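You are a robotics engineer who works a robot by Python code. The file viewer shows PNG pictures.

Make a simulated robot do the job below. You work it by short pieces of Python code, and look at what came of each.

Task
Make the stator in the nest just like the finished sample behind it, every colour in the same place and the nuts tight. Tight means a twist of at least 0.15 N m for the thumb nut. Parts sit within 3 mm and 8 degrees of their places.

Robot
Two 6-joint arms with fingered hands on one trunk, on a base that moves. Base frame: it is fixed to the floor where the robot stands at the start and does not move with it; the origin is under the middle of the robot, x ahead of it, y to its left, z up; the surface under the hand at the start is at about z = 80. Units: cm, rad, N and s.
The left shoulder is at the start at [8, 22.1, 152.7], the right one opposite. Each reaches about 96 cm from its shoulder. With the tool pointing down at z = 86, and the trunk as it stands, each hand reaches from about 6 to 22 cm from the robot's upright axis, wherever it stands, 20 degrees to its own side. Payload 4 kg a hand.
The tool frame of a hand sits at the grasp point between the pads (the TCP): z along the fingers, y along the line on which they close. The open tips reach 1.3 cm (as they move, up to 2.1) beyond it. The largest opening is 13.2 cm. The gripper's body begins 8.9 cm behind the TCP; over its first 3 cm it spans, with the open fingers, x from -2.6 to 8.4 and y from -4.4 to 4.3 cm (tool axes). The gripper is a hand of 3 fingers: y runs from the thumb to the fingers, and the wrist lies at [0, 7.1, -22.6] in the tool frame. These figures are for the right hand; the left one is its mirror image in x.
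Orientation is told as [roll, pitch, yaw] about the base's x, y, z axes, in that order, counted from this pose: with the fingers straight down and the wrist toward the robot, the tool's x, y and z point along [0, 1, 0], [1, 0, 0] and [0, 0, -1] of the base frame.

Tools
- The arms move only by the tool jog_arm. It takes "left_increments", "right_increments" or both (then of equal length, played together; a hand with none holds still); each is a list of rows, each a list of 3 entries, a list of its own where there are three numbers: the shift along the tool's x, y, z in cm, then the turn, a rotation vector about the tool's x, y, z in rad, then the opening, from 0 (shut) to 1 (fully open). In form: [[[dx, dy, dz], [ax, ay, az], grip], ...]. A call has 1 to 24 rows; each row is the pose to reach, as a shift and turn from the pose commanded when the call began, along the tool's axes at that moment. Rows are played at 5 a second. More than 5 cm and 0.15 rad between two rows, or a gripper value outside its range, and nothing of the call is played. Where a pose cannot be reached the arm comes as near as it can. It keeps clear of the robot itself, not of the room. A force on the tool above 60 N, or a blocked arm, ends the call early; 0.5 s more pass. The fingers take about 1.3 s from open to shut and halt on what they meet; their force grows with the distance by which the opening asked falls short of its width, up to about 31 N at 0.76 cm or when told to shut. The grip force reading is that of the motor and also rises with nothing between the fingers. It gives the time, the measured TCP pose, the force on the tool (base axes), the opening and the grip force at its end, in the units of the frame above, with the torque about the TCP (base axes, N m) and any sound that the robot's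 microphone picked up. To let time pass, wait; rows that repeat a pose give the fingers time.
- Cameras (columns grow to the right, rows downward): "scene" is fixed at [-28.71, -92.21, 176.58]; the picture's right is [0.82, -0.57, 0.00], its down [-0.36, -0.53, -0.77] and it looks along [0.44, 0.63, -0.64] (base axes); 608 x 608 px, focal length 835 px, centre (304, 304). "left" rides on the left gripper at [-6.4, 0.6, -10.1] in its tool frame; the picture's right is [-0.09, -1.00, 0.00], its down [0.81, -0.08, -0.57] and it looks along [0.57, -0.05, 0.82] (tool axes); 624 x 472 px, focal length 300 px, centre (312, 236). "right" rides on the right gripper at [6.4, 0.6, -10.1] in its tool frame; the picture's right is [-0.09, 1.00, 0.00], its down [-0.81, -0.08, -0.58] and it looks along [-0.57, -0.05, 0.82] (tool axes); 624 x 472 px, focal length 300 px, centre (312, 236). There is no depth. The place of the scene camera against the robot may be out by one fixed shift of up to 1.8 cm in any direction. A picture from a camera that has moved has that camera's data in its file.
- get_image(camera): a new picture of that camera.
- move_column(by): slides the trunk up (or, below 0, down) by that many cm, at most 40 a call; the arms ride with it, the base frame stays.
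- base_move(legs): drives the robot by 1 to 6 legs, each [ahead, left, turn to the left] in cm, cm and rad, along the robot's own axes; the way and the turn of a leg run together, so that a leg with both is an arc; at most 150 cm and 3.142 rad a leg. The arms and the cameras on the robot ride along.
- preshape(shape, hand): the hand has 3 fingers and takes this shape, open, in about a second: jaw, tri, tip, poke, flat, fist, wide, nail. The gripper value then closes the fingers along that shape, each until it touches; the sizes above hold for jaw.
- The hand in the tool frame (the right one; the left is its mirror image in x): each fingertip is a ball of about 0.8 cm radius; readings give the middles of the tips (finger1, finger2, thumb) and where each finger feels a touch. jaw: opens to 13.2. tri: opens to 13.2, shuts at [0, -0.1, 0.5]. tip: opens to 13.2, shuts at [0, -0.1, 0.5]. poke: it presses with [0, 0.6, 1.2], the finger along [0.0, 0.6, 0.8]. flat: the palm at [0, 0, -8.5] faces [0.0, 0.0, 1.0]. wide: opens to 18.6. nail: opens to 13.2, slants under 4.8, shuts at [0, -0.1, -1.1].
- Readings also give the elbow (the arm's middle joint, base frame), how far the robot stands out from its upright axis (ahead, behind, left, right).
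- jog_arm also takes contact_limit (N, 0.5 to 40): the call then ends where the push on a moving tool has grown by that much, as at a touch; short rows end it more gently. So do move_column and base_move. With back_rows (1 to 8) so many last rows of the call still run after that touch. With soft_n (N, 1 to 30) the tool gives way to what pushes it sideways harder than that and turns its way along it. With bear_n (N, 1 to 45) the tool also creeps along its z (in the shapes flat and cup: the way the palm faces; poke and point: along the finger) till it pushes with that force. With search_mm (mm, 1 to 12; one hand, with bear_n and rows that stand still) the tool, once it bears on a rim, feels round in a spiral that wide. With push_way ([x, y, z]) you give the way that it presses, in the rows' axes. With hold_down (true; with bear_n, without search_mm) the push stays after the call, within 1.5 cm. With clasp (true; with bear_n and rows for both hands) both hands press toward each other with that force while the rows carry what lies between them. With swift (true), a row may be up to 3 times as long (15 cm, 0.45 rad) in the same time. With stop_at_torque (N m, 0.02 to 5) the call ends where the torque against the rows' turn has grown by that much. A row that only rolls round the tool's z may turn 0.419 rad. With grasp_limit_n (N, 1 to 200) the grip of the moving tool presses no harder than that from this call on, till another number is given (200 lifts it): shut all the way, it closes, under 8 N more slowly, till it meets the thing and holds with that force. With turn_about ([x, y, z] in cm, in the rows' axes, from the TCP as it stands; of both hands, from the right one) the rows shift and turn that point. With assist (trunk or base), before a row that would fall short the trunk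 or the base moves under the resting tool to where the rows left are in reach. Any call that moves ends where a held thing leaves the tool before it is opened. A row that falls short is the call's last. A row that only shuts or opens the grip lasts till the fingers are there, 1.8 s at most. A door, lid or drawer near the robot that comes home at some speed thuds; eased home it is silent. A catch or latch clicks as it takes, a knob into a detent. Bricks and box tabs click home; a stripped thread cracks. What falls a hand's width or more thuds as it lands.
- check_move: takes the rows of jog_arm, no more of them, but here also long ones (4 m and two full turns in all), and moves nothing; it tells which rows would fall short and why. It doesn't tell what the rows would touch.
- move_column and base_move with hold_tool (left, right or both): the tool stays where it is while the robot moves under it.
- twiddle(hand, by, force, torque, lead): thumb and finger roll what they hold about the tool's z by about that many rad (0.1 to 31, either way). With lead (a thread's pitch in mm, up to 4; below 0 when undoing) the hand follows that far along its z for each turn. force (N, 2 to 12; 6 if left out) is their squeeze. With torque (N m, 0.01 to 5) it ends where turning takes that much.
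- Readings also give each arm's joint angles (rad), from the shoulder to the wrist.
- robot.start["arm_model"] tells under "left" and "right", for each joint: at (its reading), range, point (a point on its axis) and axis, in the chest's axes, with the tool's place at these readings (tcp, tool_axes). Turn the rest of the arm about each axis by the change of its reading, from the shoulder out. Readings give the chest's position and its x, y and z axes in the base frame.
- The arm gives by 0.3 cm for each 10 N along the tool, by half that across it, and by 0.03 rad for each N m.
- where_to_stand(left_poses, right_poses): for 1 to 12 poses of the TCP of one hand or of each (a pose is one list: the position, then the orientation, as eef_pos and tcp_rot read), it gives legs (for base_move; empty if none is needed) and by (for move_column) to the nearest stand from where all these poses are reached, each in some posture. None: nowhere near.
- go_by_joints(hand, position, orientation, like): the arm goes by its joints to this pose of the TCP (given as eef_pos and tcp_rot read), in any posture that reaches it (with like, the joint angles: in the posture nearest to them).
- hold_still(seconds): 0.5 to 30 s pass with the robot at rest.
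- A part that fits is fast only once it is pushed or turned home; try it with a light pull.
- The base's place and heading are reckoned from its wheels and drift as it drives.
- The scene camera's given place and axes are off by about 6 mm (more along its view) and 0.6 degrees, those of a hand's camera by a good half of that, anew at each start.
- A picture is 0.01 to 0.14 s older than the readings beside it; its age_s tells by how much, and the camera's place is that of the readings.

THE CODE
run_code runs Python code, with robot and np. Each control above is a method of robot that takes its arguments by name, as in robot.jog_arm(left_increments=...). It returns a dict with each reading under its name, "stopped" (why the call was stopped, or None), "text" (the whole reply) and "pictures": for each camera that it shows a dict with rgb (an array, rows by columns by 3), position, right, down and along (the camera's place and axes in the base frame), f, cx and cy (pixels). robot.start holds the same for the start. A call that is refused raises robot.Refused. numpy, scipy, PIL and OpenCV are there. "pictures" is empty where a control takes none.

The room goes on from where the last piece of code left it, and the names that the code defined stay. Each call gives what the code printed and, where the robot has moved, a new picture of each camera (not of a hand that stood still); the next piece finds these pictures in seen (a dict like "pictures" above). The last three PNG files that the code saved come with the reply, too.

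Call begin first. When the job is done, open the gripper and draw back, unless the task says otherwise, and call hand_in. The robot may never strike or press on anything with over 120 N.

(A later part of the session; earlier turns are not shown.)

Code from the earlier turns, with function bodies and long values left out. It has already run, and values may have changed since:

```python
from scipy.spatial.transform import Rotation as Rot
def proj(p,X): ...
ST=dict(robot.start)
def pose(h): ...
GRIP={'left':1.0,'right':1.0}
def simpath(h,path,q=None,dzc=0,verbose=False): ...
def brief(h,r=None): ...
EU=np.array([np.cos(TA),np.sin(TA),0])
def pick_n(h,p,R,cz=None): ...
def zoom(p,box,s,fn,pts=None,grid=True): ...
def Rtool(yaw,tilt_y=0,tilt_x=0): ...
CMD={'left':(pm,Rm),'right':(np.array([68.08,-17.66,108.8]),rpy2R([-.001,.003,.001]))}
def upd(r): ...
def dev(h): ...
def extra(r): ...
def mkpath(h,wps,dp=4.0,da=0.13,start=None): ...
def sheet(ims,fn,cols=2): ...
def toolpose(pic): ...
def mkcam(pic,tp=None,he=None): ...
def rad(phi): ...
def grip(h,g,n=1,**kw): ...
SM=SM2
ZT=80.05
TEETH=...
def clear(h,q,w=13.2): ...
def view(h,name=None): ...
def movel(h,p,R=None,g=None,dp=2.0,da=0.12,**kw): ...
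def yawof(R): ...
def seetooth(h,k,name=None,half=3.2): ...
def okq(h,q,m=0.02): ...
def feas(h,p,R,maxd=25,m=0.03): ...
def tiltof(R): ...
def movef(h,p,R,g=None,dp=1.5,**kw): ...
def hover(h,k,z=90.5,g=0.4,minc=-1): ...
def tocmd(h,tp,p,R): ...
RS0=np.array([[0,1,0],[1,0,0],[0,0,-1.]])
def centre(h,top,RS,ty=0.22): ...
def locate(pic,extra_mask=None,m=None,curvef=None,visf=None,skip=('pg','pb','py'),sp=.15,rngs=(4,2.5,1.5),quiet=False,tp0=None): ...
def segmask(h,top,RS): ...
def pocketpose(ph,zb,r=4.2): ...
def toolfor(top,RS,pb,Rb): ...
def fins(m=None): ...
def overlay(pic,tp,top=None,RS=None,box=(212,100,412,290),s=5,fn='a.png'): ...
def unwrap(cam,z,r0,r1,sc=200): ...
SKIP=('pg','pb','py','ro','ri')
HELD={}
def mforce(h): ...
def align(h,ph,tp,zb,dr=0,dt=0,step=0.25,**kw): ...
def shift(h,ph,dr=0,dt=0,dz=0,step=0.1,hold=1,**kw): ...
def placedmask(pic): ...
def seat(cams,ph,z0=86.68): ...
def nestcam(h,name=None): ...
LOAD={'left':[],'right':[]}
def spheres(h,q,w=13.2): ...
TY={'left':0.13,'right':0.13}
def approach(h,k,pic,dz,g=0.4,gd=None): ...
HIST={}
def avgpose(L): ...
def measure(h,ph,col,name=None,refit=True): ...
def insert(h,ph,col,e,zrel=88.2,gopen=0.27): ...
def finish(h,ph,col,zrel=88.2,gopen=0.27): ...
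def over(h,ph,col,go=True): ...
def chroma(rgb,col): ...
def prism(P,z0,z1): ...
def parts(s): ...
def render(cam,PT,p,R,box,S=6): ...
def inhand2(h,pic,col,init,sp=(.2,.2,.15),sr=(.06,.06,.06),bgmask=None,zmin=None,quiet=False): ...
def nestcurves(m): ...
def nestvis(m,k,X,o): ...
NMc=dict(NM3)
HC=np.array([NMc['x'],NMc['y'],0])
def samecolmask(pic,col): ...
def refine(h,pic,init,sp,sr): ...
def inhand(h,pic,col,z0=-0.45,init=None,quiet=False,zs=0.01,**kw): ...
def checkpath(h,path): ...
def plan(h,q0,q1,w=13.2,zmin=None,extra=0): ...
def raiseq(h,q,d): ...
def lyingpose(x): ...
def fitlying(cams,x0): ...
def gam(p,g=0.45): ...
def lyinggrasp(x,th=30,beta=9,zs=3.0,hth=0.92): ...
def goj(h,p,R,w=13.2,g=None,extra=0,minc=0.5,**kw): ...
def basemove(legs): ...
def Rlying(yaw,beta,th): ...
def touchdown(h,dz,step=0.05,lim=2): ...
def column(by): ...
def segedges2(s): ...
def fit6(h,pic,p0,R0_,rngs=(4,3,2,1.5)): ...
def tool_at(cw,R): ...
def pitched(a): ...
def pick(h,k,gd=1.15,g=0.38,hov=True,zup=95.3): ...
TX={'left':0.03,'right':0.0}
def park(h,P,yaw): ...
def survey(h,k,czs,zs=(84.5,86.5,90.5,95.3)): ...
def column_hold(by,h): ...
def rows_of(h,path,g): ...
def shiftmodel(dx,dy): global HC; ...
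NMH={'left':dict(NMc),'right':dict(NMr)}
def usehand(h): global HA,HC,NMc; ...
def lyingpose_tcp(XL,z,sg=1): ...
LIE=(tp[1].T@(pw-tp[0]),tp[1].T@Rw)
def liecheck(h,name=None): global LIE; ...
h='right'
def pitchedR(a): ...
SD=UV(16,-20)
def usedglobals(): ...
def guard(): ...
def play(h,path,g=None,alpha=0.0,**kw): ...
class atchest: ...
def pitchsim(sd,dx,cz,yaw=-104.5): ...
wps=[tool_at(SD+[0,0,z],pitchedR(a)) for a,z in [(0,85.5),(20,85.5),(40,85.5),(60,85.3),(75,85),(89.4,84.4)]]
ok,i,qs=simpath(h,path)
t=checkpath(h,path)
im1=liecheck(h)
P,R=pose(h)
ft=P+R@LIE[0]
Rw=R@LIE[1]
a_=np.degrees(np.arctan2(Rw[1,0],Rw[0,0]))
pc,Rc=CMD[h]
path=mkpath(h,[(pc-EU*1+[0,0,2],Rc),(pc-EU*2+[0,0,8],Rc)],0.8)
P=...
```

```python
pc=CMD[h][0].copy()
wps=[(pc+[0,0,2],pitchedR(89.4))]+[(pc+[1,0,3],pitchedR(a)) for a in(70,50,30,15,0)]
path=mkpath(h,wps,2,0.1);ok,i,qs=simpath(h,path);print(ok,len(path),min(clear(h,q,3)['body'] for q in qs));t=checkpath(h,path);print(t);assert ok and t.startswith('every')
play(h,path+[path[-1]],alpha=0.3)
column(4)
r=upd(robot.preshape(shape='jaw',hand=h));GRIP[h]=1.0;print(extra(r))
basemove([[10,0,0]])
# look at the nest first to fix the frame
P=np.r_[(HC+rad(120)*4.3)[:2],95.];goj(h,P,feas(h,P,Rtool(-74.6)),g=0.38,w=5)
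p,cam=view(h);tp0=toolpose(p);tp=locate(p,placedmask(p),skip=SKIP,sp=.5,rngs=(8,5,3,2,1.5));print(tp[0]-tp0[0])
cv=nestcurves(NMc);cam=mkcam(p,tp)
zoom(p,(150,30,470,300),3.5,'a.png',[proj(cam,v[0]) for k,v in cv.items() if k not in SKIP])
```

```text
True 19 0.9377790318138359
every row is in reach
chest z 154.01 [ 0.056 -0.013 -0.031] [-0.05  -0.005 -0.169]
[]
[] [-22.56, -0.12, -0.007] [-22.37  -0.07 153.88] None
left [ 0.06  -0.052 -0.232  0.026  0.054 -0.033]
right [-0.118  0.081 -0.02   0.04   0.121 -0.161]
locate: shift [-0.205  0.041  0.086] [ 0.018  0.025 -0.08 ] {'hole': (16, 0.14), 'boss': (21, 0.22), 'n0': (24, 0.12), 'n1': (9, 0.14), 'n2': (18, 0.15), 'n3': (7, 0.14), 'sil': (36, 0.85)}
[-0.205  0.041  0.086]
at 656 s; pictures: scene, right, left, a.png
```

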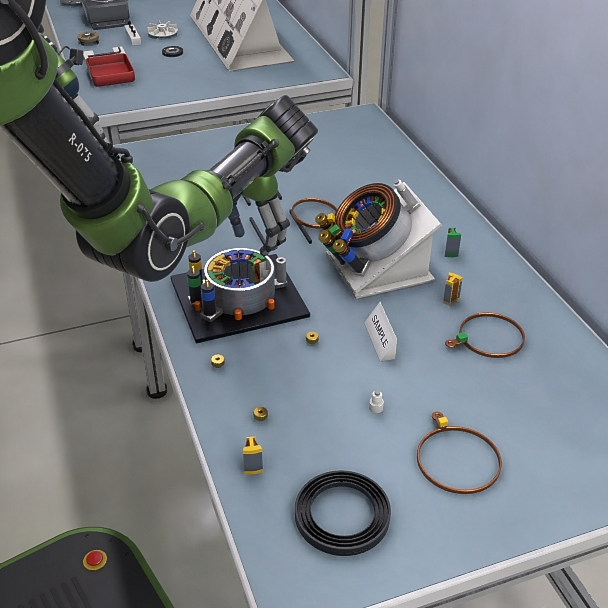

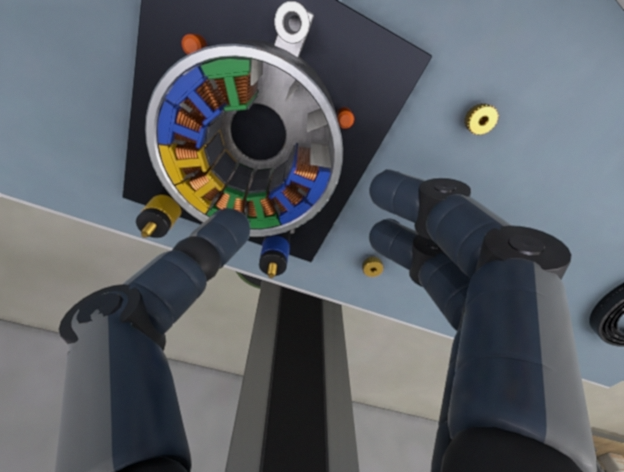

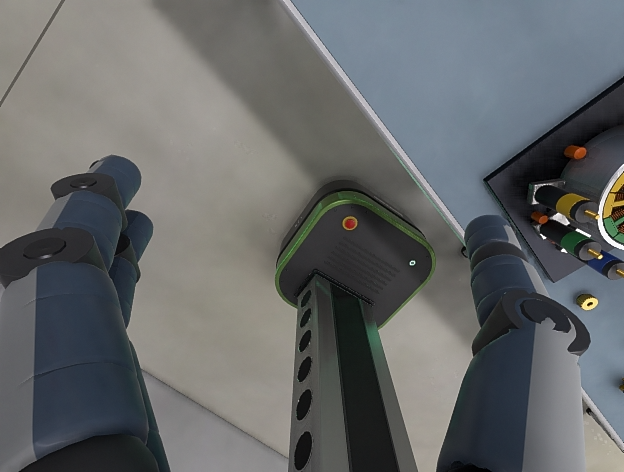

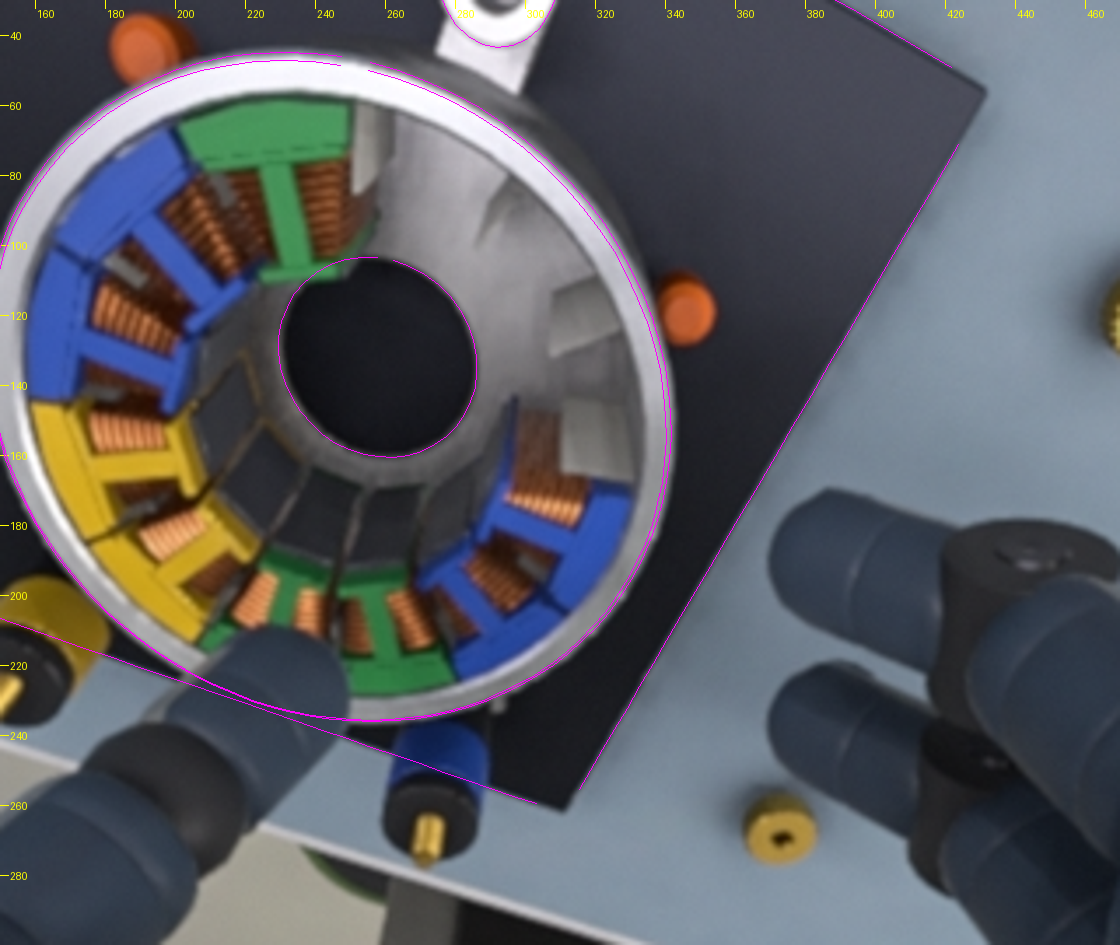

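```python
def reframe(dx,dy):
    global HC
    for m in NMH.values():
        for k in('x','nx'): m[k]+=dx
        for k in('y','ny'): m[k]+=dy
    HC=np.array([NMc['x'],NMc['y'],0])
reframe(0.2,-0.04)
def pick2(h,k,gd=1.5,g=0.38,hov=True):
    col=TEETH[k][0]
    p,cam,im=hover(h,k,g=g) if hov else seetooth(h,k)
    p,cam,im=approach(h,k,p,2.2,g,gd)
    p,cam,im=approach(h,k,p,0,g,gd)
    z0=-(gd-.47)
    top,RS,im0=inhand(h,p,col,z0)
    for it in range(3):
        for j in range(2):
            if abs(top[0]-TX[h])>0.1 or abs(top[1]-TY[h])>0.1 or (it>0 and j==0):
                centre(h,top-[TX[h],0,0],RS,TY[h]);p,cam=view(h);top,RS,im0=inhand(h,p,col,z0)
        grip(h,0.0,grasp_limit_n=12);print('w',ST[h+'_grip_width'],'gf',ST[h+'_grip_force'],ST.get(h+'_touch'))
        p,cam=view(h,k+'_grip');top,RS,im1=inhand(h,p,col,top[2])
        rv=np.degrees(Rot.from_matrix(RS@RS0.T).as_rotvec())
        if np.abs(rv).max()<2.0 and 2.1<ST[h+'_grip_width']<2.9: break
        print('regrip');grip(h,0.3);p,cam=view(h);top,RS,im0=inhand(h,p,col,z0)
    else: raise Exception('bad grip')
    pc,Rc=CMD[h]
    movef(h,pc+[0,0,0.6],Rc,dp=0.2)
    r=upd(robot.hold_still(seconds=5));print(extra(r),'F',mforce(h),'w',ST[h+'_grip_width'],ST[h+'_grip_force'],r.get(h+'_touch'))
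    p,cam=view(h);t2,R2,im2=inhand(h,p,col,init=(top,RS));sheet([im0,im2],'a.png')
    assert np.linalg.norm(t2-top)<0.2 and Rot.from_matrix(R2@RS.T).magnitude()<0.045,'moved in the grip'
    HELD[h]=(t2,R2);HIST[h]=[(t2,R2)]
    LOAD[h]=[((0,0,3.0),1.7)]
def heldcheck(h,col):
    p,cam=view(h);t2,R2,im2=inhand(h,p,col,init=HELD[h]);top,RS=HELD[h]
    assert np.linalg.norm(t2-top)<0.25 and Rot.from_matrix(R2@RS.T).magnitude()<0.05,'moved in the grip'
    return im2
pick2(h,'y3');brief(h)
```

```text
tilt 0.0 dev [ 0.022 -0.011 -0.154 -0.086 -0.181  0.112]
y3 at [ 10.401 -23.335] -114.8 score 0.9 (113, np.float64(0.29444384815967595)) zt 80.02 in tool [-0.256 -0.032  5.128] dyaw 0.4
y3 at [ 10.387 -23.292] -115.1 score 0.87 (105, np.float64(0.2685564877212824)) zt 80.0 in tool [-0.008  0.178  1.174] dyaw 0.19
y3 at [ 10.377 -23.305] -116.2 score 0.85 (104, np.float64(0.4534303202900015)) zt 80.02 in tool [ 0.003  0.149 -1.   ] dyaw -1.45
in hand: top [-0.027  0.152 -0.944] foot [-0.075  0.072  4.257] rot [ 0.881 -0.544  0.881] med 0.26 (colour foot [-0.106  0.087  4.216] )
w 2.28 gf 11.7 [[1.15, 1.38, 0.47], [-0.98, 1.37, 0.47], [0.07, -1.18, 0.31]]
in hand: top [-0.011  0.224 -1.015] foot [-0.039  0.076  4.184] rot [ 1.624 -0.313  0.728] med 0.27 (colour foot [-0.134  0.083  4.241] )
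[] F [ 0.16  0.01 -1.38] w 2.27 12.1 [[1.11, 1.34, 0.49], [-1.11, 1.27, 0.44], [-0.01, -1.27, 0.41]]
in hand: top [ 0.021  0.144 -1.035] foot [-0.003  0.04   4.165] rot [ 1.143 -0.267  0.855] med 0.36 (colour foot [-0.1   0.03  4.19] )
right t 670.9 pos [10.45, -23.34, 84.77] rpy [   0.2    0.  -114.8] F [-0.5, -0.9, -1.7] M [-0.03, 0.0, -0.01] w 2.27 gf 12.1 stop None
at 671 s; pictures: scene, right, a.png
```

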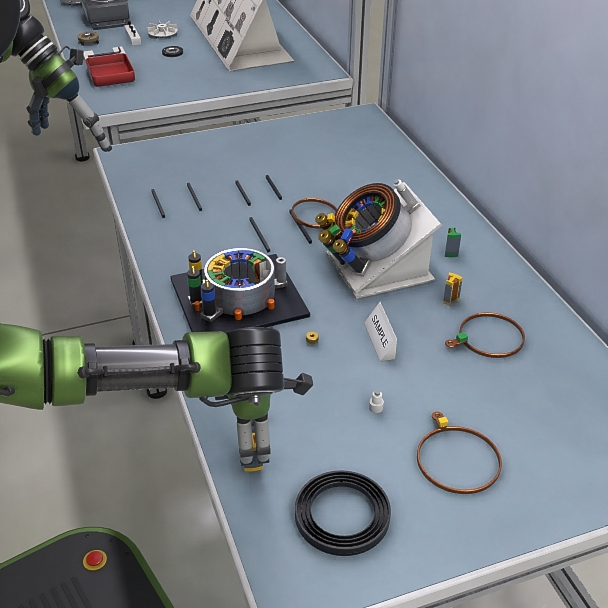

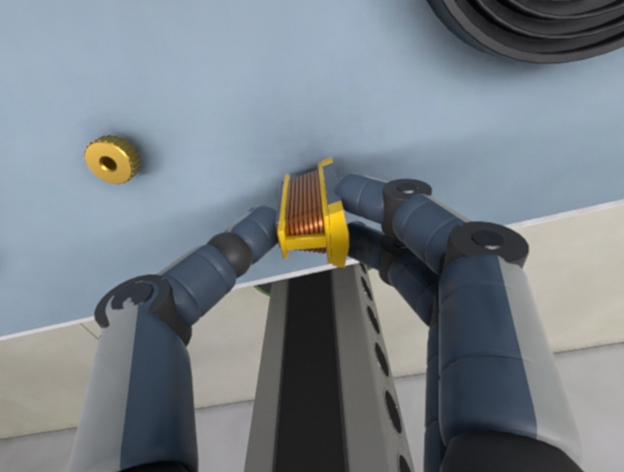

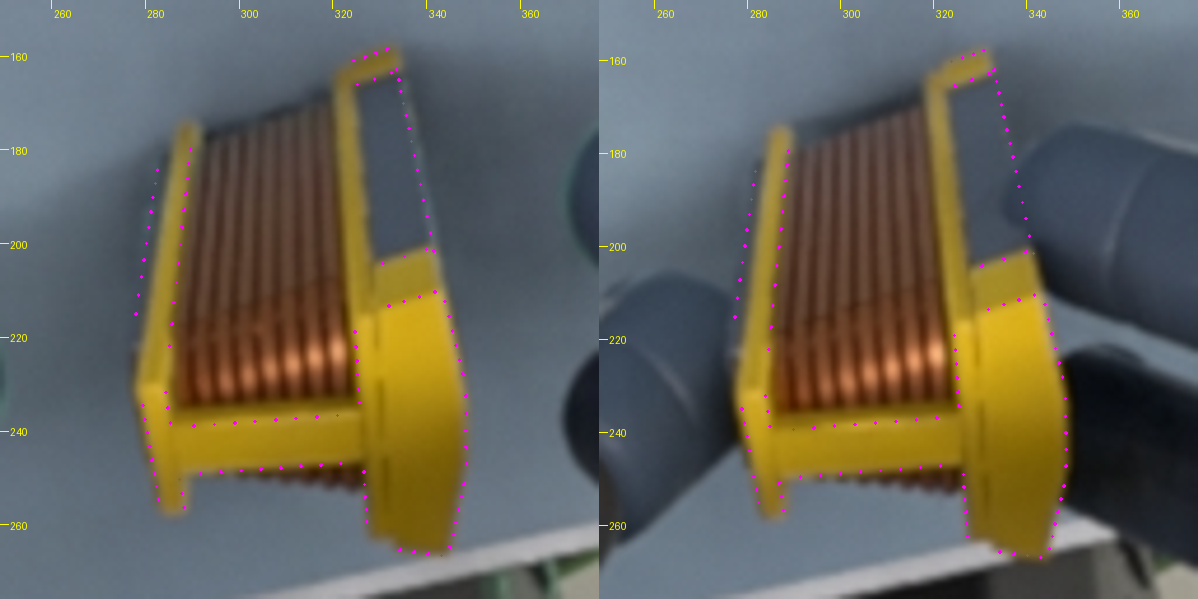

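```python
pc,Rc=CMD[h]
wps=[(np.r_[pc[:2],86.4],Rc),(np.array([27,-8,86.4]),Rtool(-80))]
path=mkpath(h,wps[:1],0.3)+mkpath(h,wps[1:],1.2,0.06,start=wps[0]);ok,i,qs=simpath(h,path);print(ok,min(clear(h,q,3)['body'] for q in qs),min(clear(h,q,3)['nest'] for q in qs));t=checkpath(h,path);assert ok and t.startswith('every'),t
r=play(h,path,alpha=0.3);assert not r['stopped']
heldcheck(h,'Y')
r=movef(h,[27,-8,94.8],Rtool(-80),dp=0.5);assert not r['stopped']
heldcheck(h,'Y')
p,tp,e=over(h,120,'Y');brief(h)
```

```text
True 2.574501585036497 7.850101399391968
in hand: top [ 0.02   0.144 -1.026] foot [-0.025  0.015  4.173] rot [ 1.423 -0.501  0.428] med 0.33 (colour foot [-0.098  0.028  4.172] )
in hand: top [ 0.035 -0.    -1.021] foot [-0.034  0.075  4.18 ] rot [-0.841 -0.757  0.825] med 0.32 (colour foot [-0.146  0.044  4.179] )
in hand: top [ 0.039  0.008 -1.036] foot [-0.012  0.095  4.164] rot [-0.962 -0.556  0.383] med 0.32 (colour foot [-0.091  0.012  4.172] )
foot: rad -0.104 tan 0.160 z 87.54 rot [ 0.359  0.637 -0.386] | seen-cmd [0.112 0.108 0.056] | foot in hand [0.011 0.035 4.187]
foot: rad 0.012 tan -0.036 z 87.08 rot [-0.049  0.578 -0.071] | seen-cmd [0.097 0.008 0.033] | foot in hand [0.006 0.019 4.195]
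foot: rad -0.042 tan -0.062 z 86.36 rot [-0.101 -0.182 -0.099] | seen-cmd [-0.002  0.079  0.046] | foot in hand [0.006 0.019 4.195]
right t 688.2 pos [29.99, 7.32, 90.5] rpy [  0.2  -0.2 -73.7] F [-0.9, 0.3, -0.2] M [0.02, 0.0, 0.0] w 2.25 gf 12.1 stop None
at 688 s; pictures: scene, right, c.png
```

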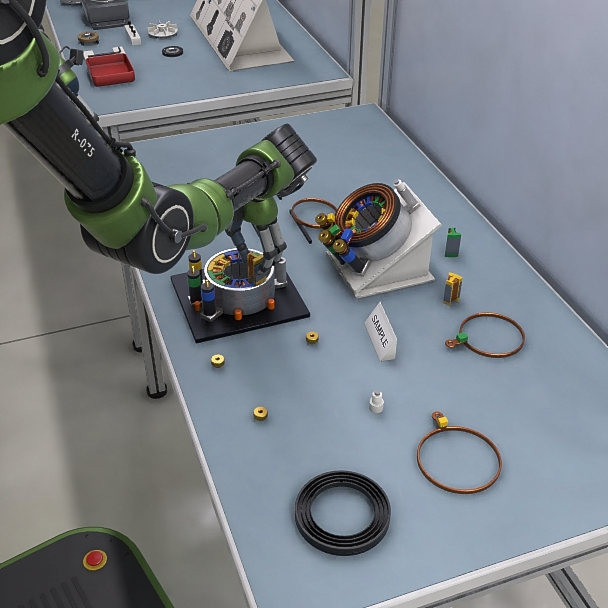

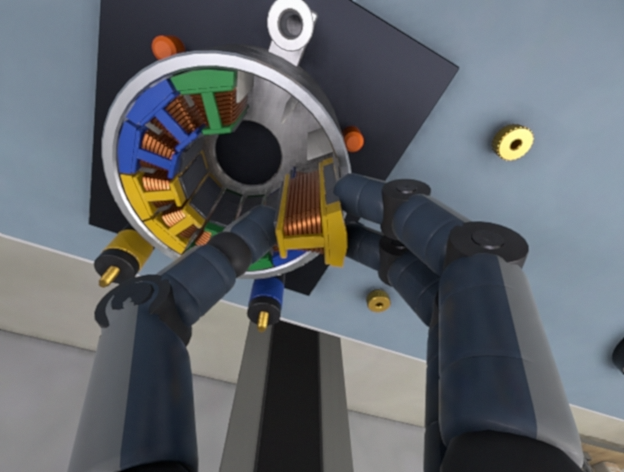

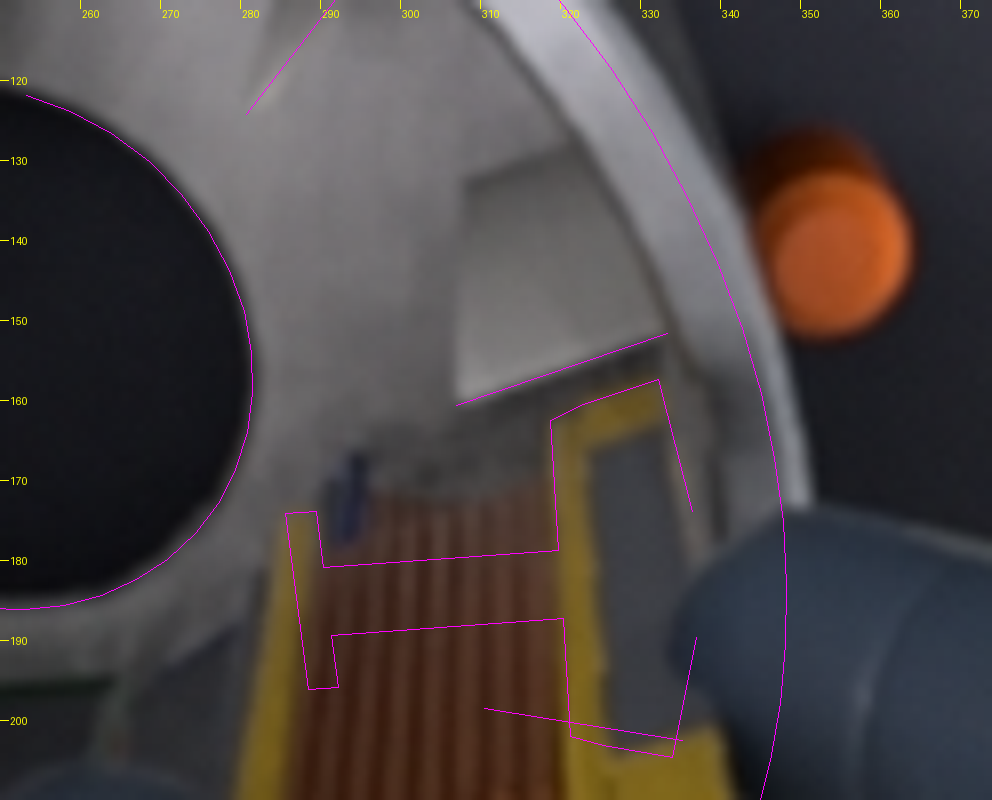

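```python
ok=insert(h,120,'Y',e,zrel=88.35,gopen=0.27);print(ok);brief(h)
```

```text
z 90.45 F(rad,tan,z) -0.0 -0.1 -1.7 None
foot: rad -0.011 tan -0.057 z 86.31 rot [-0.105 -0.181 -0.093] | seen-cmd [-0.027  0.05  -0.012] | foot in hand [0.006 0.019 4.195]
  z 90.48 F(rad,tan,z) -0.3 0.5 -1.3 None
foot: rad 0.065 tan -0.015 z 86.29 rot [-0.162 -0.184 -0.123] | seen-cmd [-0.006 -0.041 -0.031] | foot in hand [0.006 0.019 4.195]
  z 90.51 F(rad,tan,z) -0.6 0.5 -1.8 None
foot: rad 0.041 tan 0.003 z 86.30 rot [-0.118 -0.236 -0.13 ] | seen-cmd [ 0.004 -0.071 -0.007] | foot in hand [0.006 0.019 4.195]
  z 89.60 F(rad,tan,z) -0.0 -0.1 -1.1 None
  z 88.41 F(rad,tan,z) 0.1 -1.4 -0.8 None
released: w 3.47 F [-0.9, -0.7, -0.4]
pocket 120: radial 0.07 tang 0.02 top z 86.78 turn -0.2 (score 96/133)
True
right t 699.3 pos [30.31, 7.37, 93.43] rpy [  0.2  -0.2 -73.7] F [-0.4, -0.4, -0.1] M [0.01, 0.01, -0.03] w 3.48 gf 0.1 stop None
at 699 s; pictures: scene, right, b.png
```

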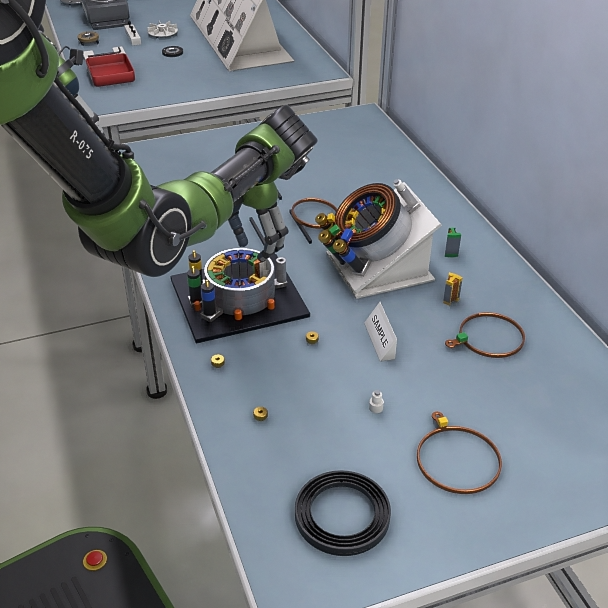

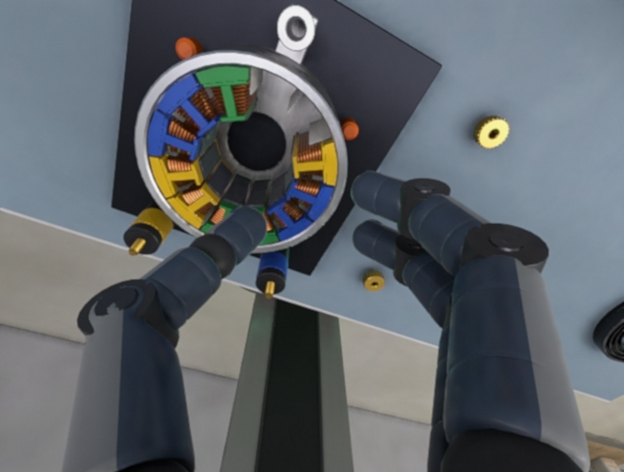

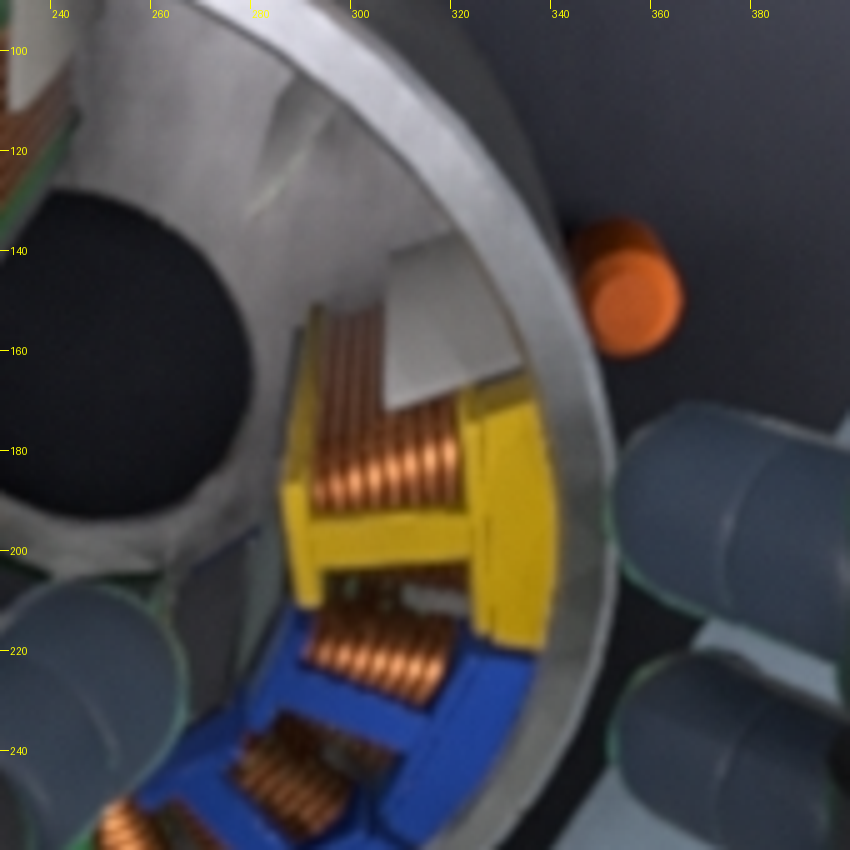

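```python
cx,cy,_=ST['chest position']
def row(hh,P,yw,w=5):
    try:
        R=feas(hh,np.array(P,float),Rtool(yw),12);q=pick_n(hh,P,R);c=clear(hh,q,w)
        return 't%.0f q3 %.2f s%.1f w%.1f n%.1f b%.0f'%(tiltof(R),q[2],c['sample'],c['wall'],c['nest'],c['body'])
    except Exception as ex: return '--'
for bx,by in[(0,0),(0,-10),(0,-20),(-5,-20),(0,-30),(-8,-30)]:
    for cz in(136,140,144,148):
        with atchest(bx-cx,by-cy,cz):
            print(bx,by,cz,'|',' | '.join(row('left',(59.7,-11.15,z),20) for z in(84.2,86.5,90)))
```

```text
0 0 136 | -- | t0 q3 0.43 s2.3 w7.2 n21.4 b35 | --
0 0 140 | -- | -- | t0 q3 0.37 s2.4 w7.2 n24.0 b35
0 0 144 | -- | -- | --
0 0 148 | -- | -- | --
0 -10 136 | -- | -- | --
0 -10 140 | t0 q3 0.60 s1.3 w7.2 n19.4 b33 | t9 q3 1.06 s1.6 w11.3 n14.9 b29 | --
0 -10 144 | -- | t0 q3 0.46 s2.3 w7.2 n23.6 b34 | t8 q3 0.99 s2.0 w10.5 n19.4 b29
0 -10 148 | -- | -- | t0 q3 0.40 s2.4 w7.2 n24.0 b35
0 -20 136 | -- | -- | --
0 -20 140 | -- | -- | --
0 -20 144 | t0 q3 0.63 s1.3 w7.2 n21.2 b33 | -- | --
0 -20 148 | -- | t0 q3 0.49 s2.3 w7.2 n23.6 b35 | t10 q3 1.08 s2.0 w11.6 n20.9 b28
-5 -20 136 | -- | -- | --
-5 -20 140 | -- | t0 q3 0.40 s2.3 w7.2 n23.6 b38 | --
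-5 -20 144 | -- | -- | t0 q3 0.31 s2.4 w7.2 n24.0 b39
-5 -20 148 | -- | -- | --
0 -30 136 | -- | -- | --
0 -30 140 | -- | -- | --
0 -30 144 | -- | -- | --
0 -30 148 | t0 q3 0.36 s1.3 w7.2 n23.2 b37 | t0 q3 0.62 s2.3 w7.2 n23.6 b34 | --
-8 -30 136 | -- | -- | --
-8 -30 140 | -- | -- | --
-8 -30 144 | -- | -- | --
-8 -30 148 | -- | -- | --
at 699 s; pictures: none, as the robot has not moved
```

```python
print(SM)
for cz in(140,144,148,152,156):
    with atchest(0-cx,0-cy,cz):
        print(cz,'rev',' | '.join(row('right',(59.7,-11.15,z),-160) for z in(84.2,90)),'|| turn',' | '.join(row('right',(55,-13,84.6),a) for a in(-160,-120,-90,-60,-40)))
        print('     pick',' | '.join(row('right',(55,-13,84.2),a) for a in(90,120,140)),'|| g4',' | '.join(row('right',(69.5,-0.65,z),-124) for z in(84.2,90,94)))
        print('     150',' | '.join(row('right',np.r_[(HC+rad(150)*4.3)[:2],z],-44.6) for z in(88.3,95)),'|| 180',' | '.join(row('right',np.r_[(HC+rad(180)*4.3)[:2],z],-14.6) for z in(88.3,91,95)))
```

```text
{'xa': np.float64(1.3568779064064105), 'xc': np.float64(1.1665932092262679), 'wb': np.float64(1.3337901710370244), 'xy': np.float64(0.700251579297708), 'wy': np.float64(1.2091661823670254), 'xf': np.float64(0.4831470643097645), 'wf': np.float64(1.1199654242394077), 'wr': np.float64(0.24274810251441492), 'x1': np.float64(-1.048791853751082), 'x0': np.float64(-1.2491490262721923), 'wi': np.float64(0.6310187779357509), 'xs': np.float64(-1.3659529478746364), 'ws': np.float64(0.6628743001584325), 'H': np.float64(5.201320035284027), 'cap': np.float64(0.6832431559115906)}
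140 rev t0 q3 1.52 s1.3 w13.6 n19.1 b20 | -- || turn t0 q3 1.70 s4.3 w17.7 n19.8 b16 | t0 q3 1.61 s3.6 w14.8 n20.6 b19 | t0 q3 1.49 s3.5 w14.5 n20.6 b22 | t0 q3 1.34 s2.7 w12.2 n19.5 b25 | --
     pick t0 q3 1.37 s2.6 w18.6 n16.0 b22 | t0 q3 1.52 s3.5 w18.6 n15.8 b19 | t0 q3 1.60 s4.2 w18.5 n16.0 b17 || g4 t0 q3 0.81 s1.6 w4.0 n21.5 b32 | t0 q3 1.02 s2.8 w4.0 n22.3 b31 | t0 q3 1.13 s3.1 w4.0 n23.2 b31
     150 t0 q3 1.86 s5.2 w38.4 n-2.4 b12 | t3 q3 2.03 s6.5 w38.7 n4.2 b13 || 180 -- | -- | --
144 rev t0 q3 1.41 s1.3 w13.6 n20.4 b20 | t0 q3 1.57 s2.9 w13.6 n22.5 b20 || turn t0 q3 1.59 s4.3 w17.7 n20.4 b16 | t0 q3 1.50 s3.6 w14.8 n20.6 b19 | t0 q3 1.37 s3.5 w14.5 n20.6 b22 | t0 q3 1.22 s2.7 w12.2 n19.5 b25 | t5 q3 1.23 s2.1 w12.7 n19.1 b25
     pick t0 q3 1.25 s2.6 w18.6 n17.6 b22 | t0 q3 1.40 s3.5 w18.6 n16.6 b19 | t0 q3 1.49 s4.2 w18.5 n16.8 b17 || g4 t0 q3 0.58 s1.6 w4.0 n24.1 b33 | t0 q3 0.89 s2.8 w4.0 n24.9 b31 | t0 q3 1.02 s3.1 w4.0 n25.6 b31
     150 t0 q3 1.77 s5.2 w38.4 n-2.4 b12 | t0 q3 1.92 s6.5 w38.4 n4.3 b13 || 180 t6 q3 1.69 s4.3 w37.9 n-2.5 b13 | t9 q3 1.79 s4.7 w38.3 n0.2 b13 | --
148 rev t0 q3 1.27 s1.3 w13.6 n21.1 b20 | t0 q3 1.46 s2.9 w13.6 n23.5 b20 || turn t0 q3 1.47 s4.3 w17.7 n20.6 b16 | t0 q3 1.38 s3.6 w14.8 n20.6 b19 | t0 q3 1.24 s3.5 w14.5 n20.6 b22 | t0 q3 1.07 s2.7 w12.2 n19.5 b26 | t0 q3 0.96 s1.5 w10.7 n19.3 b27
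     pick t0 q3 1.10 s2.6 w18.6 n17.9 b22 | t0 q3 1.27 s3.5 w18.6 n17.4 b19 | t0 q3 1.36 s4.2 w18.5 n17.6 b18 || g4 -- | t0 q3 0.70 s2.8 w4.0 n27.5 b32 | t0 q3 0.89 s3.1 w4.0 n28.4 b31
     150 t0 q3 1.66 s5.2 w38.4 n-2.4 b12 | t0 q3 1.83 s6.5 w38.4 n4.3 b12 || 180 t1 q3 1.49 s4.1 w37.0 n-2.4 b14 | t4 q3 1.63 s4.6 w37.7 n0.2 b13 | t9 q3 1.79 s6.0 w38.3 n4.2 b13
152 rev t0 q3 1.11 s1.3 w13.6 n21.9 b21 | t0 q3 1.34 s2.9 w13.6 n23.5 b20 || turn t0 q3 1.33 s4.3 w17.7 n20.6 b17 | t0 q3 1.23 s3.6 w14.8 n20.6 b20 | t0 q3 1.07 s3.5 w14.5 n20.6 b23 | t0 q3 0.88 s2.7 w12.2 n19.5 b27 | t0 q3 0.73 s1.5 w10.7 n19.3 b29
     pick t0 q3 0.91 s2.6 w18.6 n17.9 b24 | t0 q3 1.10 s3.5 w18.6 n18.3 b20 | t0 q3 1.20 s4.2 w18.5 n18.4 b18 || g4 -- | t0 q3 0.28 s2.8 w4.0 n30.1 b36 | t0 q3 0.70 s3.1 w4.0 n30.4 b32
     150 t0 q3 1.54 s5.2 w38.4 n-2.4 b12 | t0 q3 1.73 s6.5 w38.4 n4.3 b12 || 180 t0 q3 1.34 s4.1 w36.9 n-2.4 b14 | t0 q3 1.43 s4.4 w36.9 n0.3 b14 | t4 q3 1.63 s6.0 w37.7 n4.2 b13
156 rev t0 q3 0.91 s1.3 w13.6 n22.9 b23 | t0 q3 1.19 s2.9 w13.6 n23.5 b21 || turn t0 q3 1.16 s4.3 w17.7 n20.6 b18 | t0 q3 1.05 s3.6 w14.8 n20.6 b21 | t0 q3 0.86 s3.5 w14.5 n20.6 b25 | t0 q3 0.58 s2.7 w12.2 n19.5 b30 | --
     pick t0 q3 0.64 s2.6 w18.6 n17.9 b26 | t0 q3 0.90 s3.5 w18.6 n18.8 b22 | t0 q3 1.02 s4.2 w18.5 n18.4 b19 || g4 -- | -- | t0 q3 0.28 s3.1 w4.0 n30.4 b36
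     150 t0 q3 1.40 s5.2 w38.4 n-2.4 b12 | t0 q3 1.62 s6.5 w38.4 n4.3 b12 || 180 t0 q3 1.19 s4.1 w36.9 n-2.4 b15 | t0 q3 1.30 s4.4 w36.9 n0.3 b14 | t0 q3 1.43 s6.1 w36.9 n4.3 b14
at 699 s; pictures: none, as the robot has not moved
```

```python
movef(h,CMD[h][0]+[0,0,3],CMD[h][1])
goj(h,np.array([34,-16,99.]),Rtool(-140),w=5,g=0.38,extra=1)
column(-2)
basemove([[-ST['robot x, y, heading'][0],0,0]])
P=np.array([59.7,-11.15,91.]);goj(h,P,Rtool(-160),w=5,g=0.38,minc=1.5)
p,cam,im=seetooth(h,'y1');im.save('a.png');brief(h)
```

```text
chest z 151.86 [ 0.167 -0.004 -0.098] [0.065 0.109 0.066]
[] [0.34, -0.32, -0.008] [  0.79  -0.1  151.91] None
left [ 0.066 -0.168 -0.208  0.034  0.139  0.092]
right [ 0.117 -0.088  0.018  0.102  0.017  0.047]
y1 at [ 59.857 -10.689] 21.0 score 0.92 (106, np.float64(0.27353118048421354)) zt 80.04 in tool [-0.349 -0.375  5.902] dyaw -179.16
right t 707.6 pos [59.55, -11.18, 91.28] rpy [   0.1    0.2 -159.9] F [-0.6, -0.2, 1.0] M [-0.02, -0.01, 0.02] w 4.85 gf 0.1 stop None
at 708 s; pictures: scene, right, left, a.png
```

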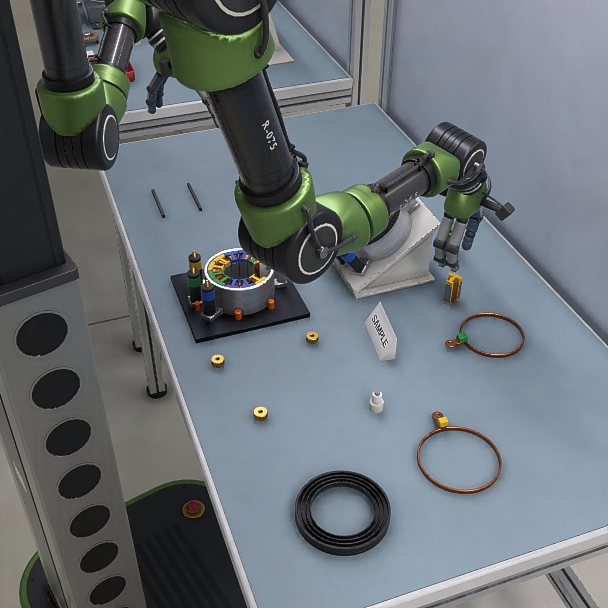

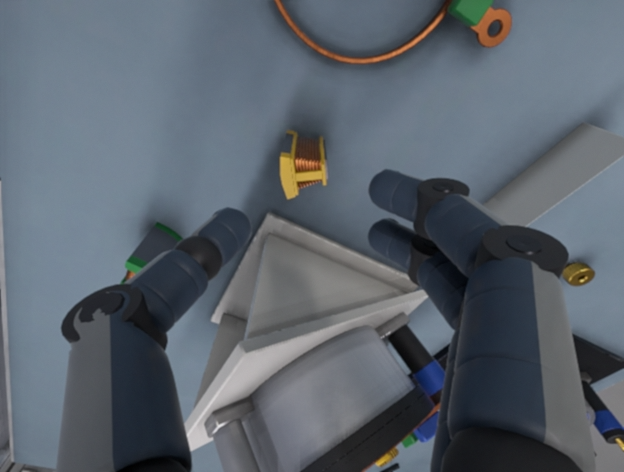

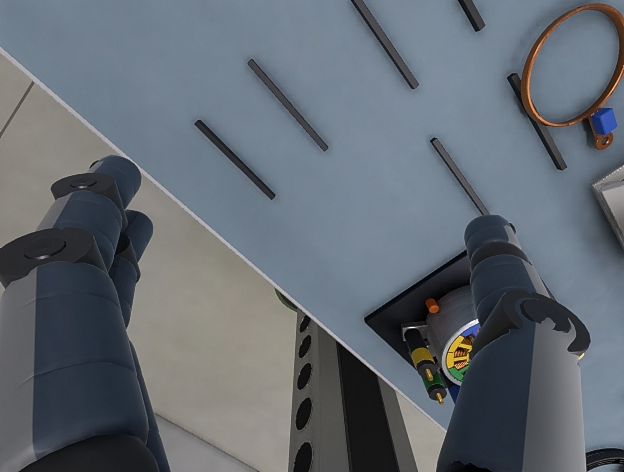

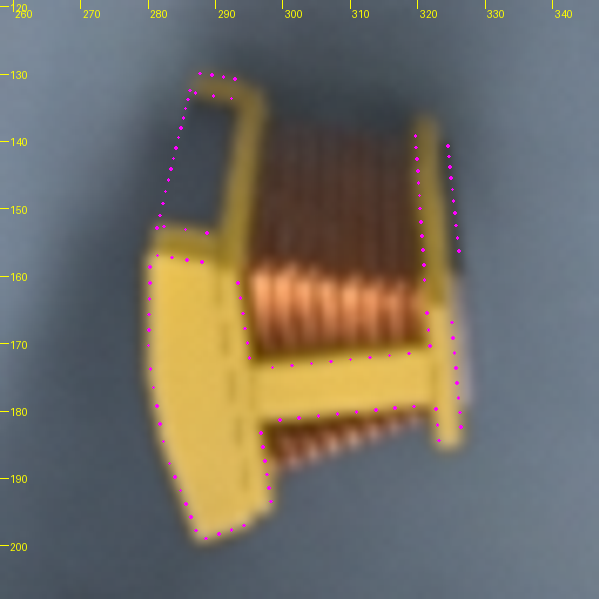

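```python
def approach_rev(h,k,pic,dz,g=0.36,gd=1.7):
    col,x,y,a=TEETH[k];R=Rtool(a-180)
    P=np.array([x,y,ZT+SM['H']-gd+0.47+dz])-0.14*R[:,1]
    pc,Rc=tocmd(h,toolpose(pic),P,R)
    r=movef(h,pc,Rc,g,dp=0.8,contact_limit=4);assert not r['stopped'],'touched'
    return seetooth(h,k,None,2.6)
p,cam,im0=approach_rev(h,'y1',p,2.4)
p,cam,im1=approach_rev(h,'y1',p,0)
p,cam,im1=approach_rev(h,'y1',p,0)
grip(h,0.0,grasp_limit_n=7);brief(h);print(ST[h+'_touch'],ST[h+'_fingertips'])
p,cam,im2=seetooth(h,'y1',None,2.6);sheet([im1,im2],'a.png')
```

```text
y1 at [ 59.926 -10.635] 21.0 score 0.89 (103, np.float64(0.3078926893450029)) zt 80.05 in tool [ 0.019 -0.035  1.086] dyaw 179.94
y1 at [ 59.938 -10.684] 21.1 score 0.88 (102, np.float64(0.3360941318499744)) zt 80.06 in tool [ 0.067  0.193 -1.088] dyaw -179.93
y1 at [ 59.926 -10.714] 21.3 score 0.87 (102, np.float64(0.33518017457815363)) zt 80.04 in tool [-0.012  0.155 -1.283] dyaw -179.82
right t 713.8 pos [60.03, -10.7, 83.95] rpy [   0.    -0.1 -159. ] F [-0.2, 0.1, -0.2] M [-0.01, 0.0, -0.02] w 2.12 gf 5.2 stop None
[[0.5, 1.49, 0.45], [-0.84, 1.49, 0.6], [-0.03, -1.22, 0.38]] [[1.31, 1.72, 0.47], [-1.27, 2.04, 0.61], [-0.04, -1.85, 0.26]]
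y1 at [ 59.962 -10.667] 19.1 score 0.89 (70, np.float64(0.4323022957961676)) zt 80.03 in tool [-0.046  0.092 -1.303] dyaw 178.01
at 714 s; pictures: scene, right, a.png
```

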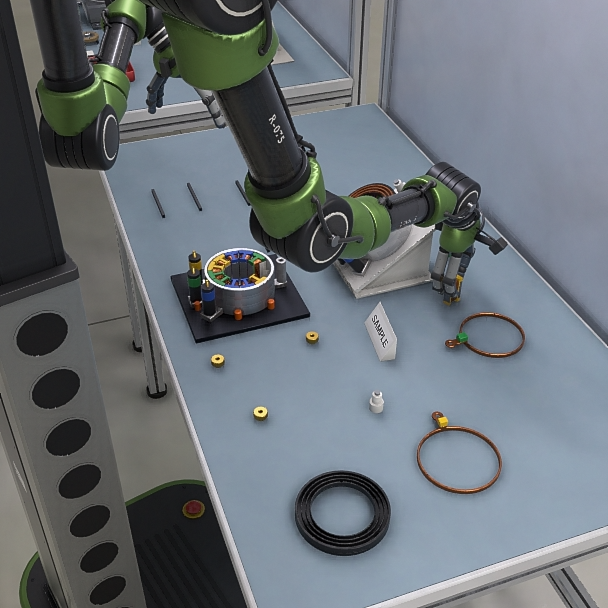

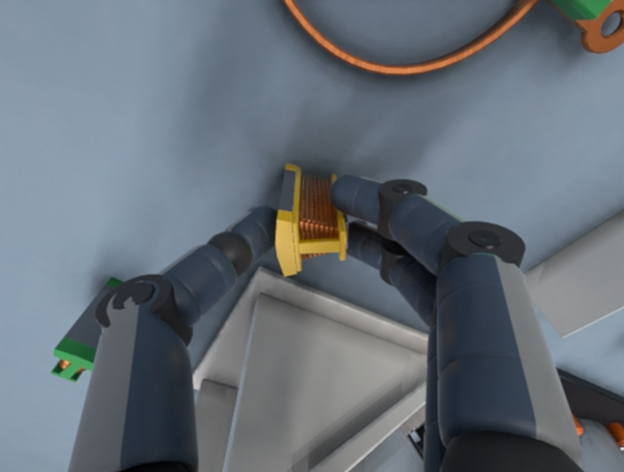

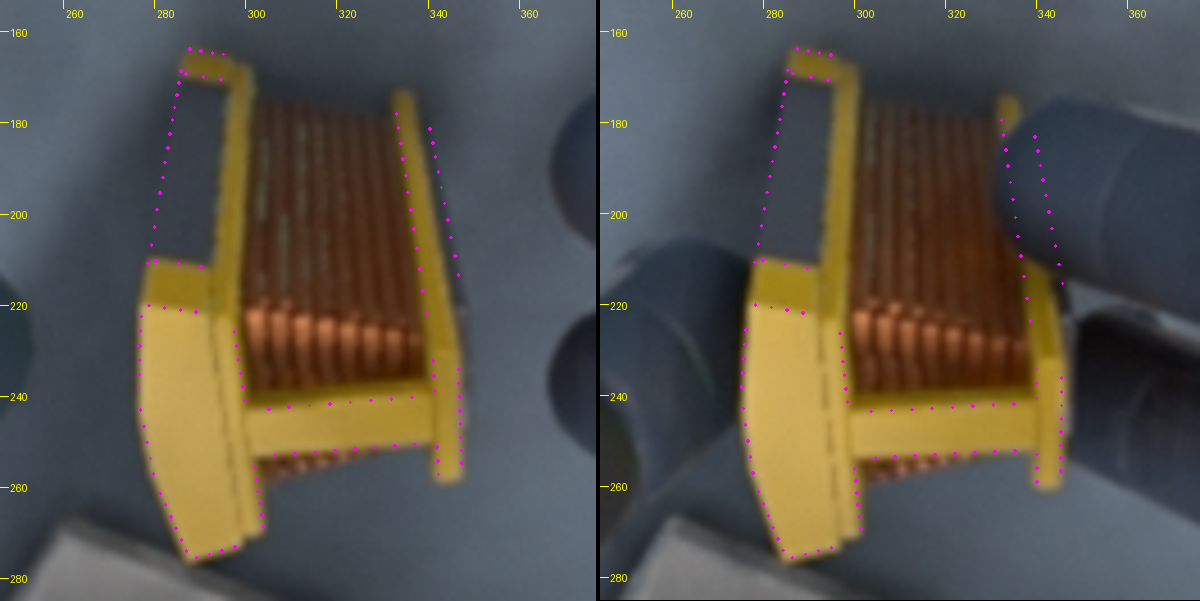

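```python
pc,Rc=CMD[h];z0_=pc[2]
movel(h,pc+[0,0,0.35],dp=0.1)
r=upd(robot.hold_still(seconds=1.5));print(mforce(h),ST[h+'_grip_width'],ST[h+'_grip_force'],ST[h+'_touch'])
assert ST[h+'_grip_width']>1.7
wps=[(np.array([55,-12.8,z0_+.35]),Rc),(np.array([55,-12.8,z0_+.35]),Rtool(-110)),(np.array([55,-12.8,z0_+.35]),Rtool(-68))]
path=mkpath(h,wps,0.5,0.06);ok,i,qs=simpath(h,path);print(ok,min(clear(h,q,3)['sample'] for q in qs));t=checkpath(h,path);assert ok and t.startswith('every'),t
r=play(h,path+[path[-1]],contact_limit=4);assert not r['stopped'];brief(h)
r=touchdown(h,0.5,step=0.04,lim=2)
TEETH['y1']=('Y',55,-12.8,110)
p,cam,im2=seetooth(h,'y1',None,2.6);im2.save('a.png')
```

```text
[ 0.14 -0.1  -1.19] 2.11 4.4 [[0.43, 1.52, 0.5], [-0.81, 1.51, 0.55], [-0.03, -1.2, 0.42]]
True 1.0992544233028143
right t 725.6 pos [54.82, -12.93, 84.14] rpy [ -0.2  -0.3 -68. ] F [-0.1, -0.1, -1.1] M [0.0, -0.01, -0.01] w 2.03 gf 7.0 stop None
  >> ["stopped in row 11 (right hand): the force on the tool changed by as much as was asked; the commanded pose now lies on the row's line, as far along as the tool got"]
  stop/dev: stopped in row 11 (right hand): the force on the tool changed by as much as was asked; the commanded pose now lies on the row's line, as far along as the tool got [-0.16   0.08   0.094 -0.351  0.105 -0.068]
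tcp [ 54.84 -12.72  83.84] F [-0.4, -0.4, -0.1] tips z [np.float64(83.38), np.float64(83.4), np.float64(83.57)] touch [[0.69, 1.41, 0.5], [-0.75, 1.43, 0.48], [0.02, -1.16, 0.38]] [np.float64(83.34), np.float64(83.37), np.float64(83.45)] tips [[1.24, 1.61, 0.46], [-1.21, 2.0, 0.45], [-0.04, -1.85, 0.26]]
y1 at [ 54.842 -12.89 ] 109.4 score 0.92 (63, np.float64(0.2881391509573592)) zt 79.98 in tool [-0.057  0.149 -1.336] dyaw 177.46
at 728 s; pictures: scene, right, a.png
```

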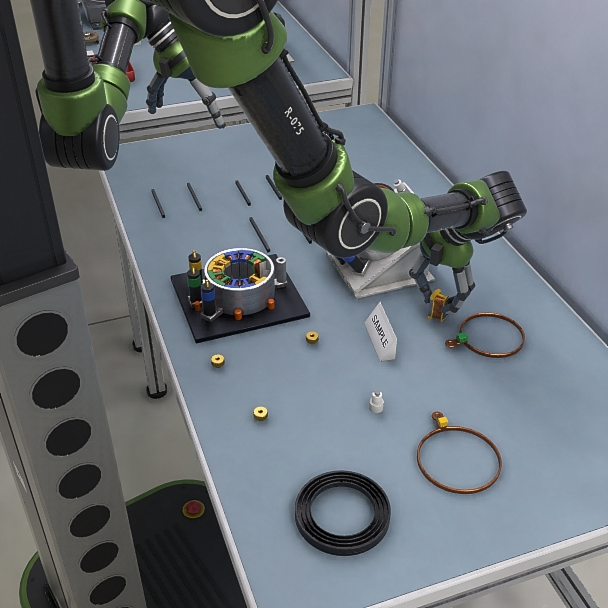

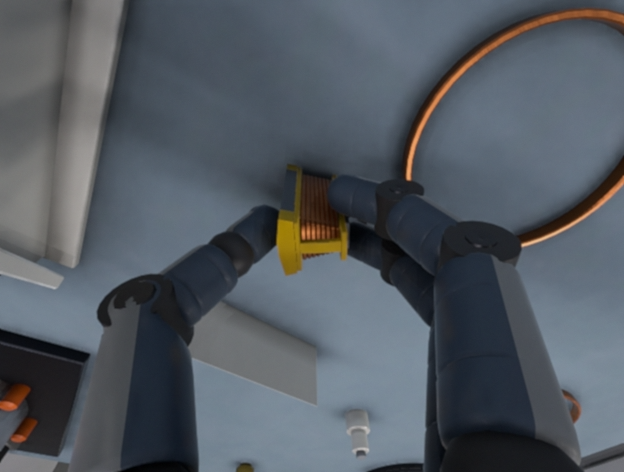

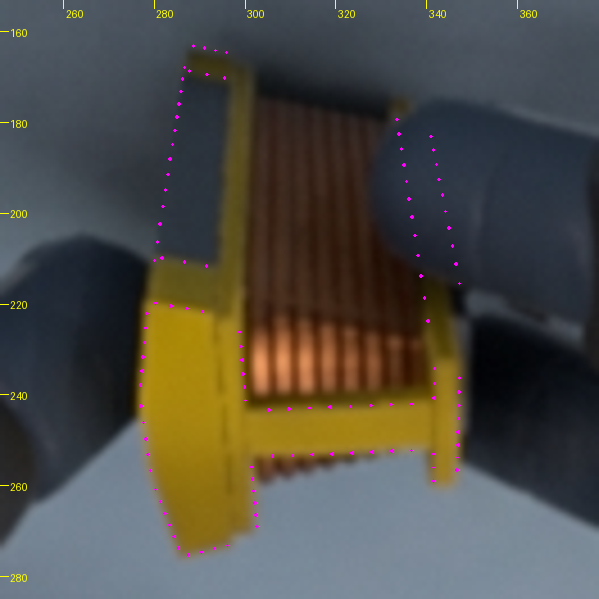

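```python
grip(h,0.36,n=2)
r=movef(h,CMD[h][0]+[0,0,5],CMD[h][1],dp=0.8,contact_limit=4);assert not r['stopped']
p,cam,im=seetooth(h,'y1')
goj(h,np.array([44,-20,93.]),Rtool(-68),w=5,minc=1.5)
goj(h,np.array([44,-20,93.]),Rtool(109),w=5,minc=1.5,extra=1)
pick2(h,'y1');brief(h)
```

```text
y1 at [ 54.85  -12.865] 108.6 score 0.93 (112, np.float64(0.2055794939680607)) zt 80.01 in tool [0.009 0.095 3.623] dyaw 176.61
tilt 0.0 dev [-0.112  0.199  0.154  0.115 -0.088  0.207]
y1 at [ 54.738 -13.034] 107.3 score 0.92 (110, np.float64(0.1931663482166223)) zt 80.04 in tool [ 0.154 -0.391  5.438] dyaw -1.56
y1 at [ 54.726 -12.891] 107.1 score 0.9 (110, np.float64(0.2972472189484787)) zt 80.08 in tool [-0.067  0.454  1.003] dyaw 0.14
y1 at [ 54.668 -12.921] 106.6 score 0.87 (113, np.float64(0.3154689291797478)) zt 80.08 in tool [ 0.101  0.088 -1.008] dyaw -0.85
in hand: top [ 0.113  0.088 -1.057] foot [0.095 0.076 4.145] rot [ 0.135 -0.193  0.492] med 0.20 (colour foot [-0.009  0.014  4.216] )
in hand: top [-0.017  0.166 -0.985] foot [-0.037  0.137  4.217] rot [ 0.326 -0.216  0.066] med 0.24 (colour foot [-0.115  0.099  4.225] )
w 2.17 gf 11.9 [[1.1, 1.44, 0.47], [-1.11, 1.41, 0.46], [0.01, -1.29, 0.38]]
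in hand: top [-0.016  0.205 -1.023] foot [-0.036  0.13   4.178] rot [ 0.82  -0.222  0.223] med 0.28 (colour foot [-0.139  0.07   4.224] )
[] F [ 0.05 -0.03 -1.51] w 2.15 12.2 [[1.14, 1.39, 0.49], [-1.08, 1.4, 0.51], [-0.01, -1.21, 0.43]]
in hand: top [-0.011  0.217 -1.023] foot [0.02  0.074 4.176] rot [1.572 0.333 0.065] med 0.23 (colour foot [-0.069  0.086  4.199] )
right t 755.3 pos [54.75, -13.26, 84.87] rpy [ -0.3  -0.2 107. ] F [-0.2, 0.2, -1.4] M [0.05, -0.03, 0.04] w 2.15 gf 12.2 stop None
at 755 s; pictures: scene, right, a.png
```

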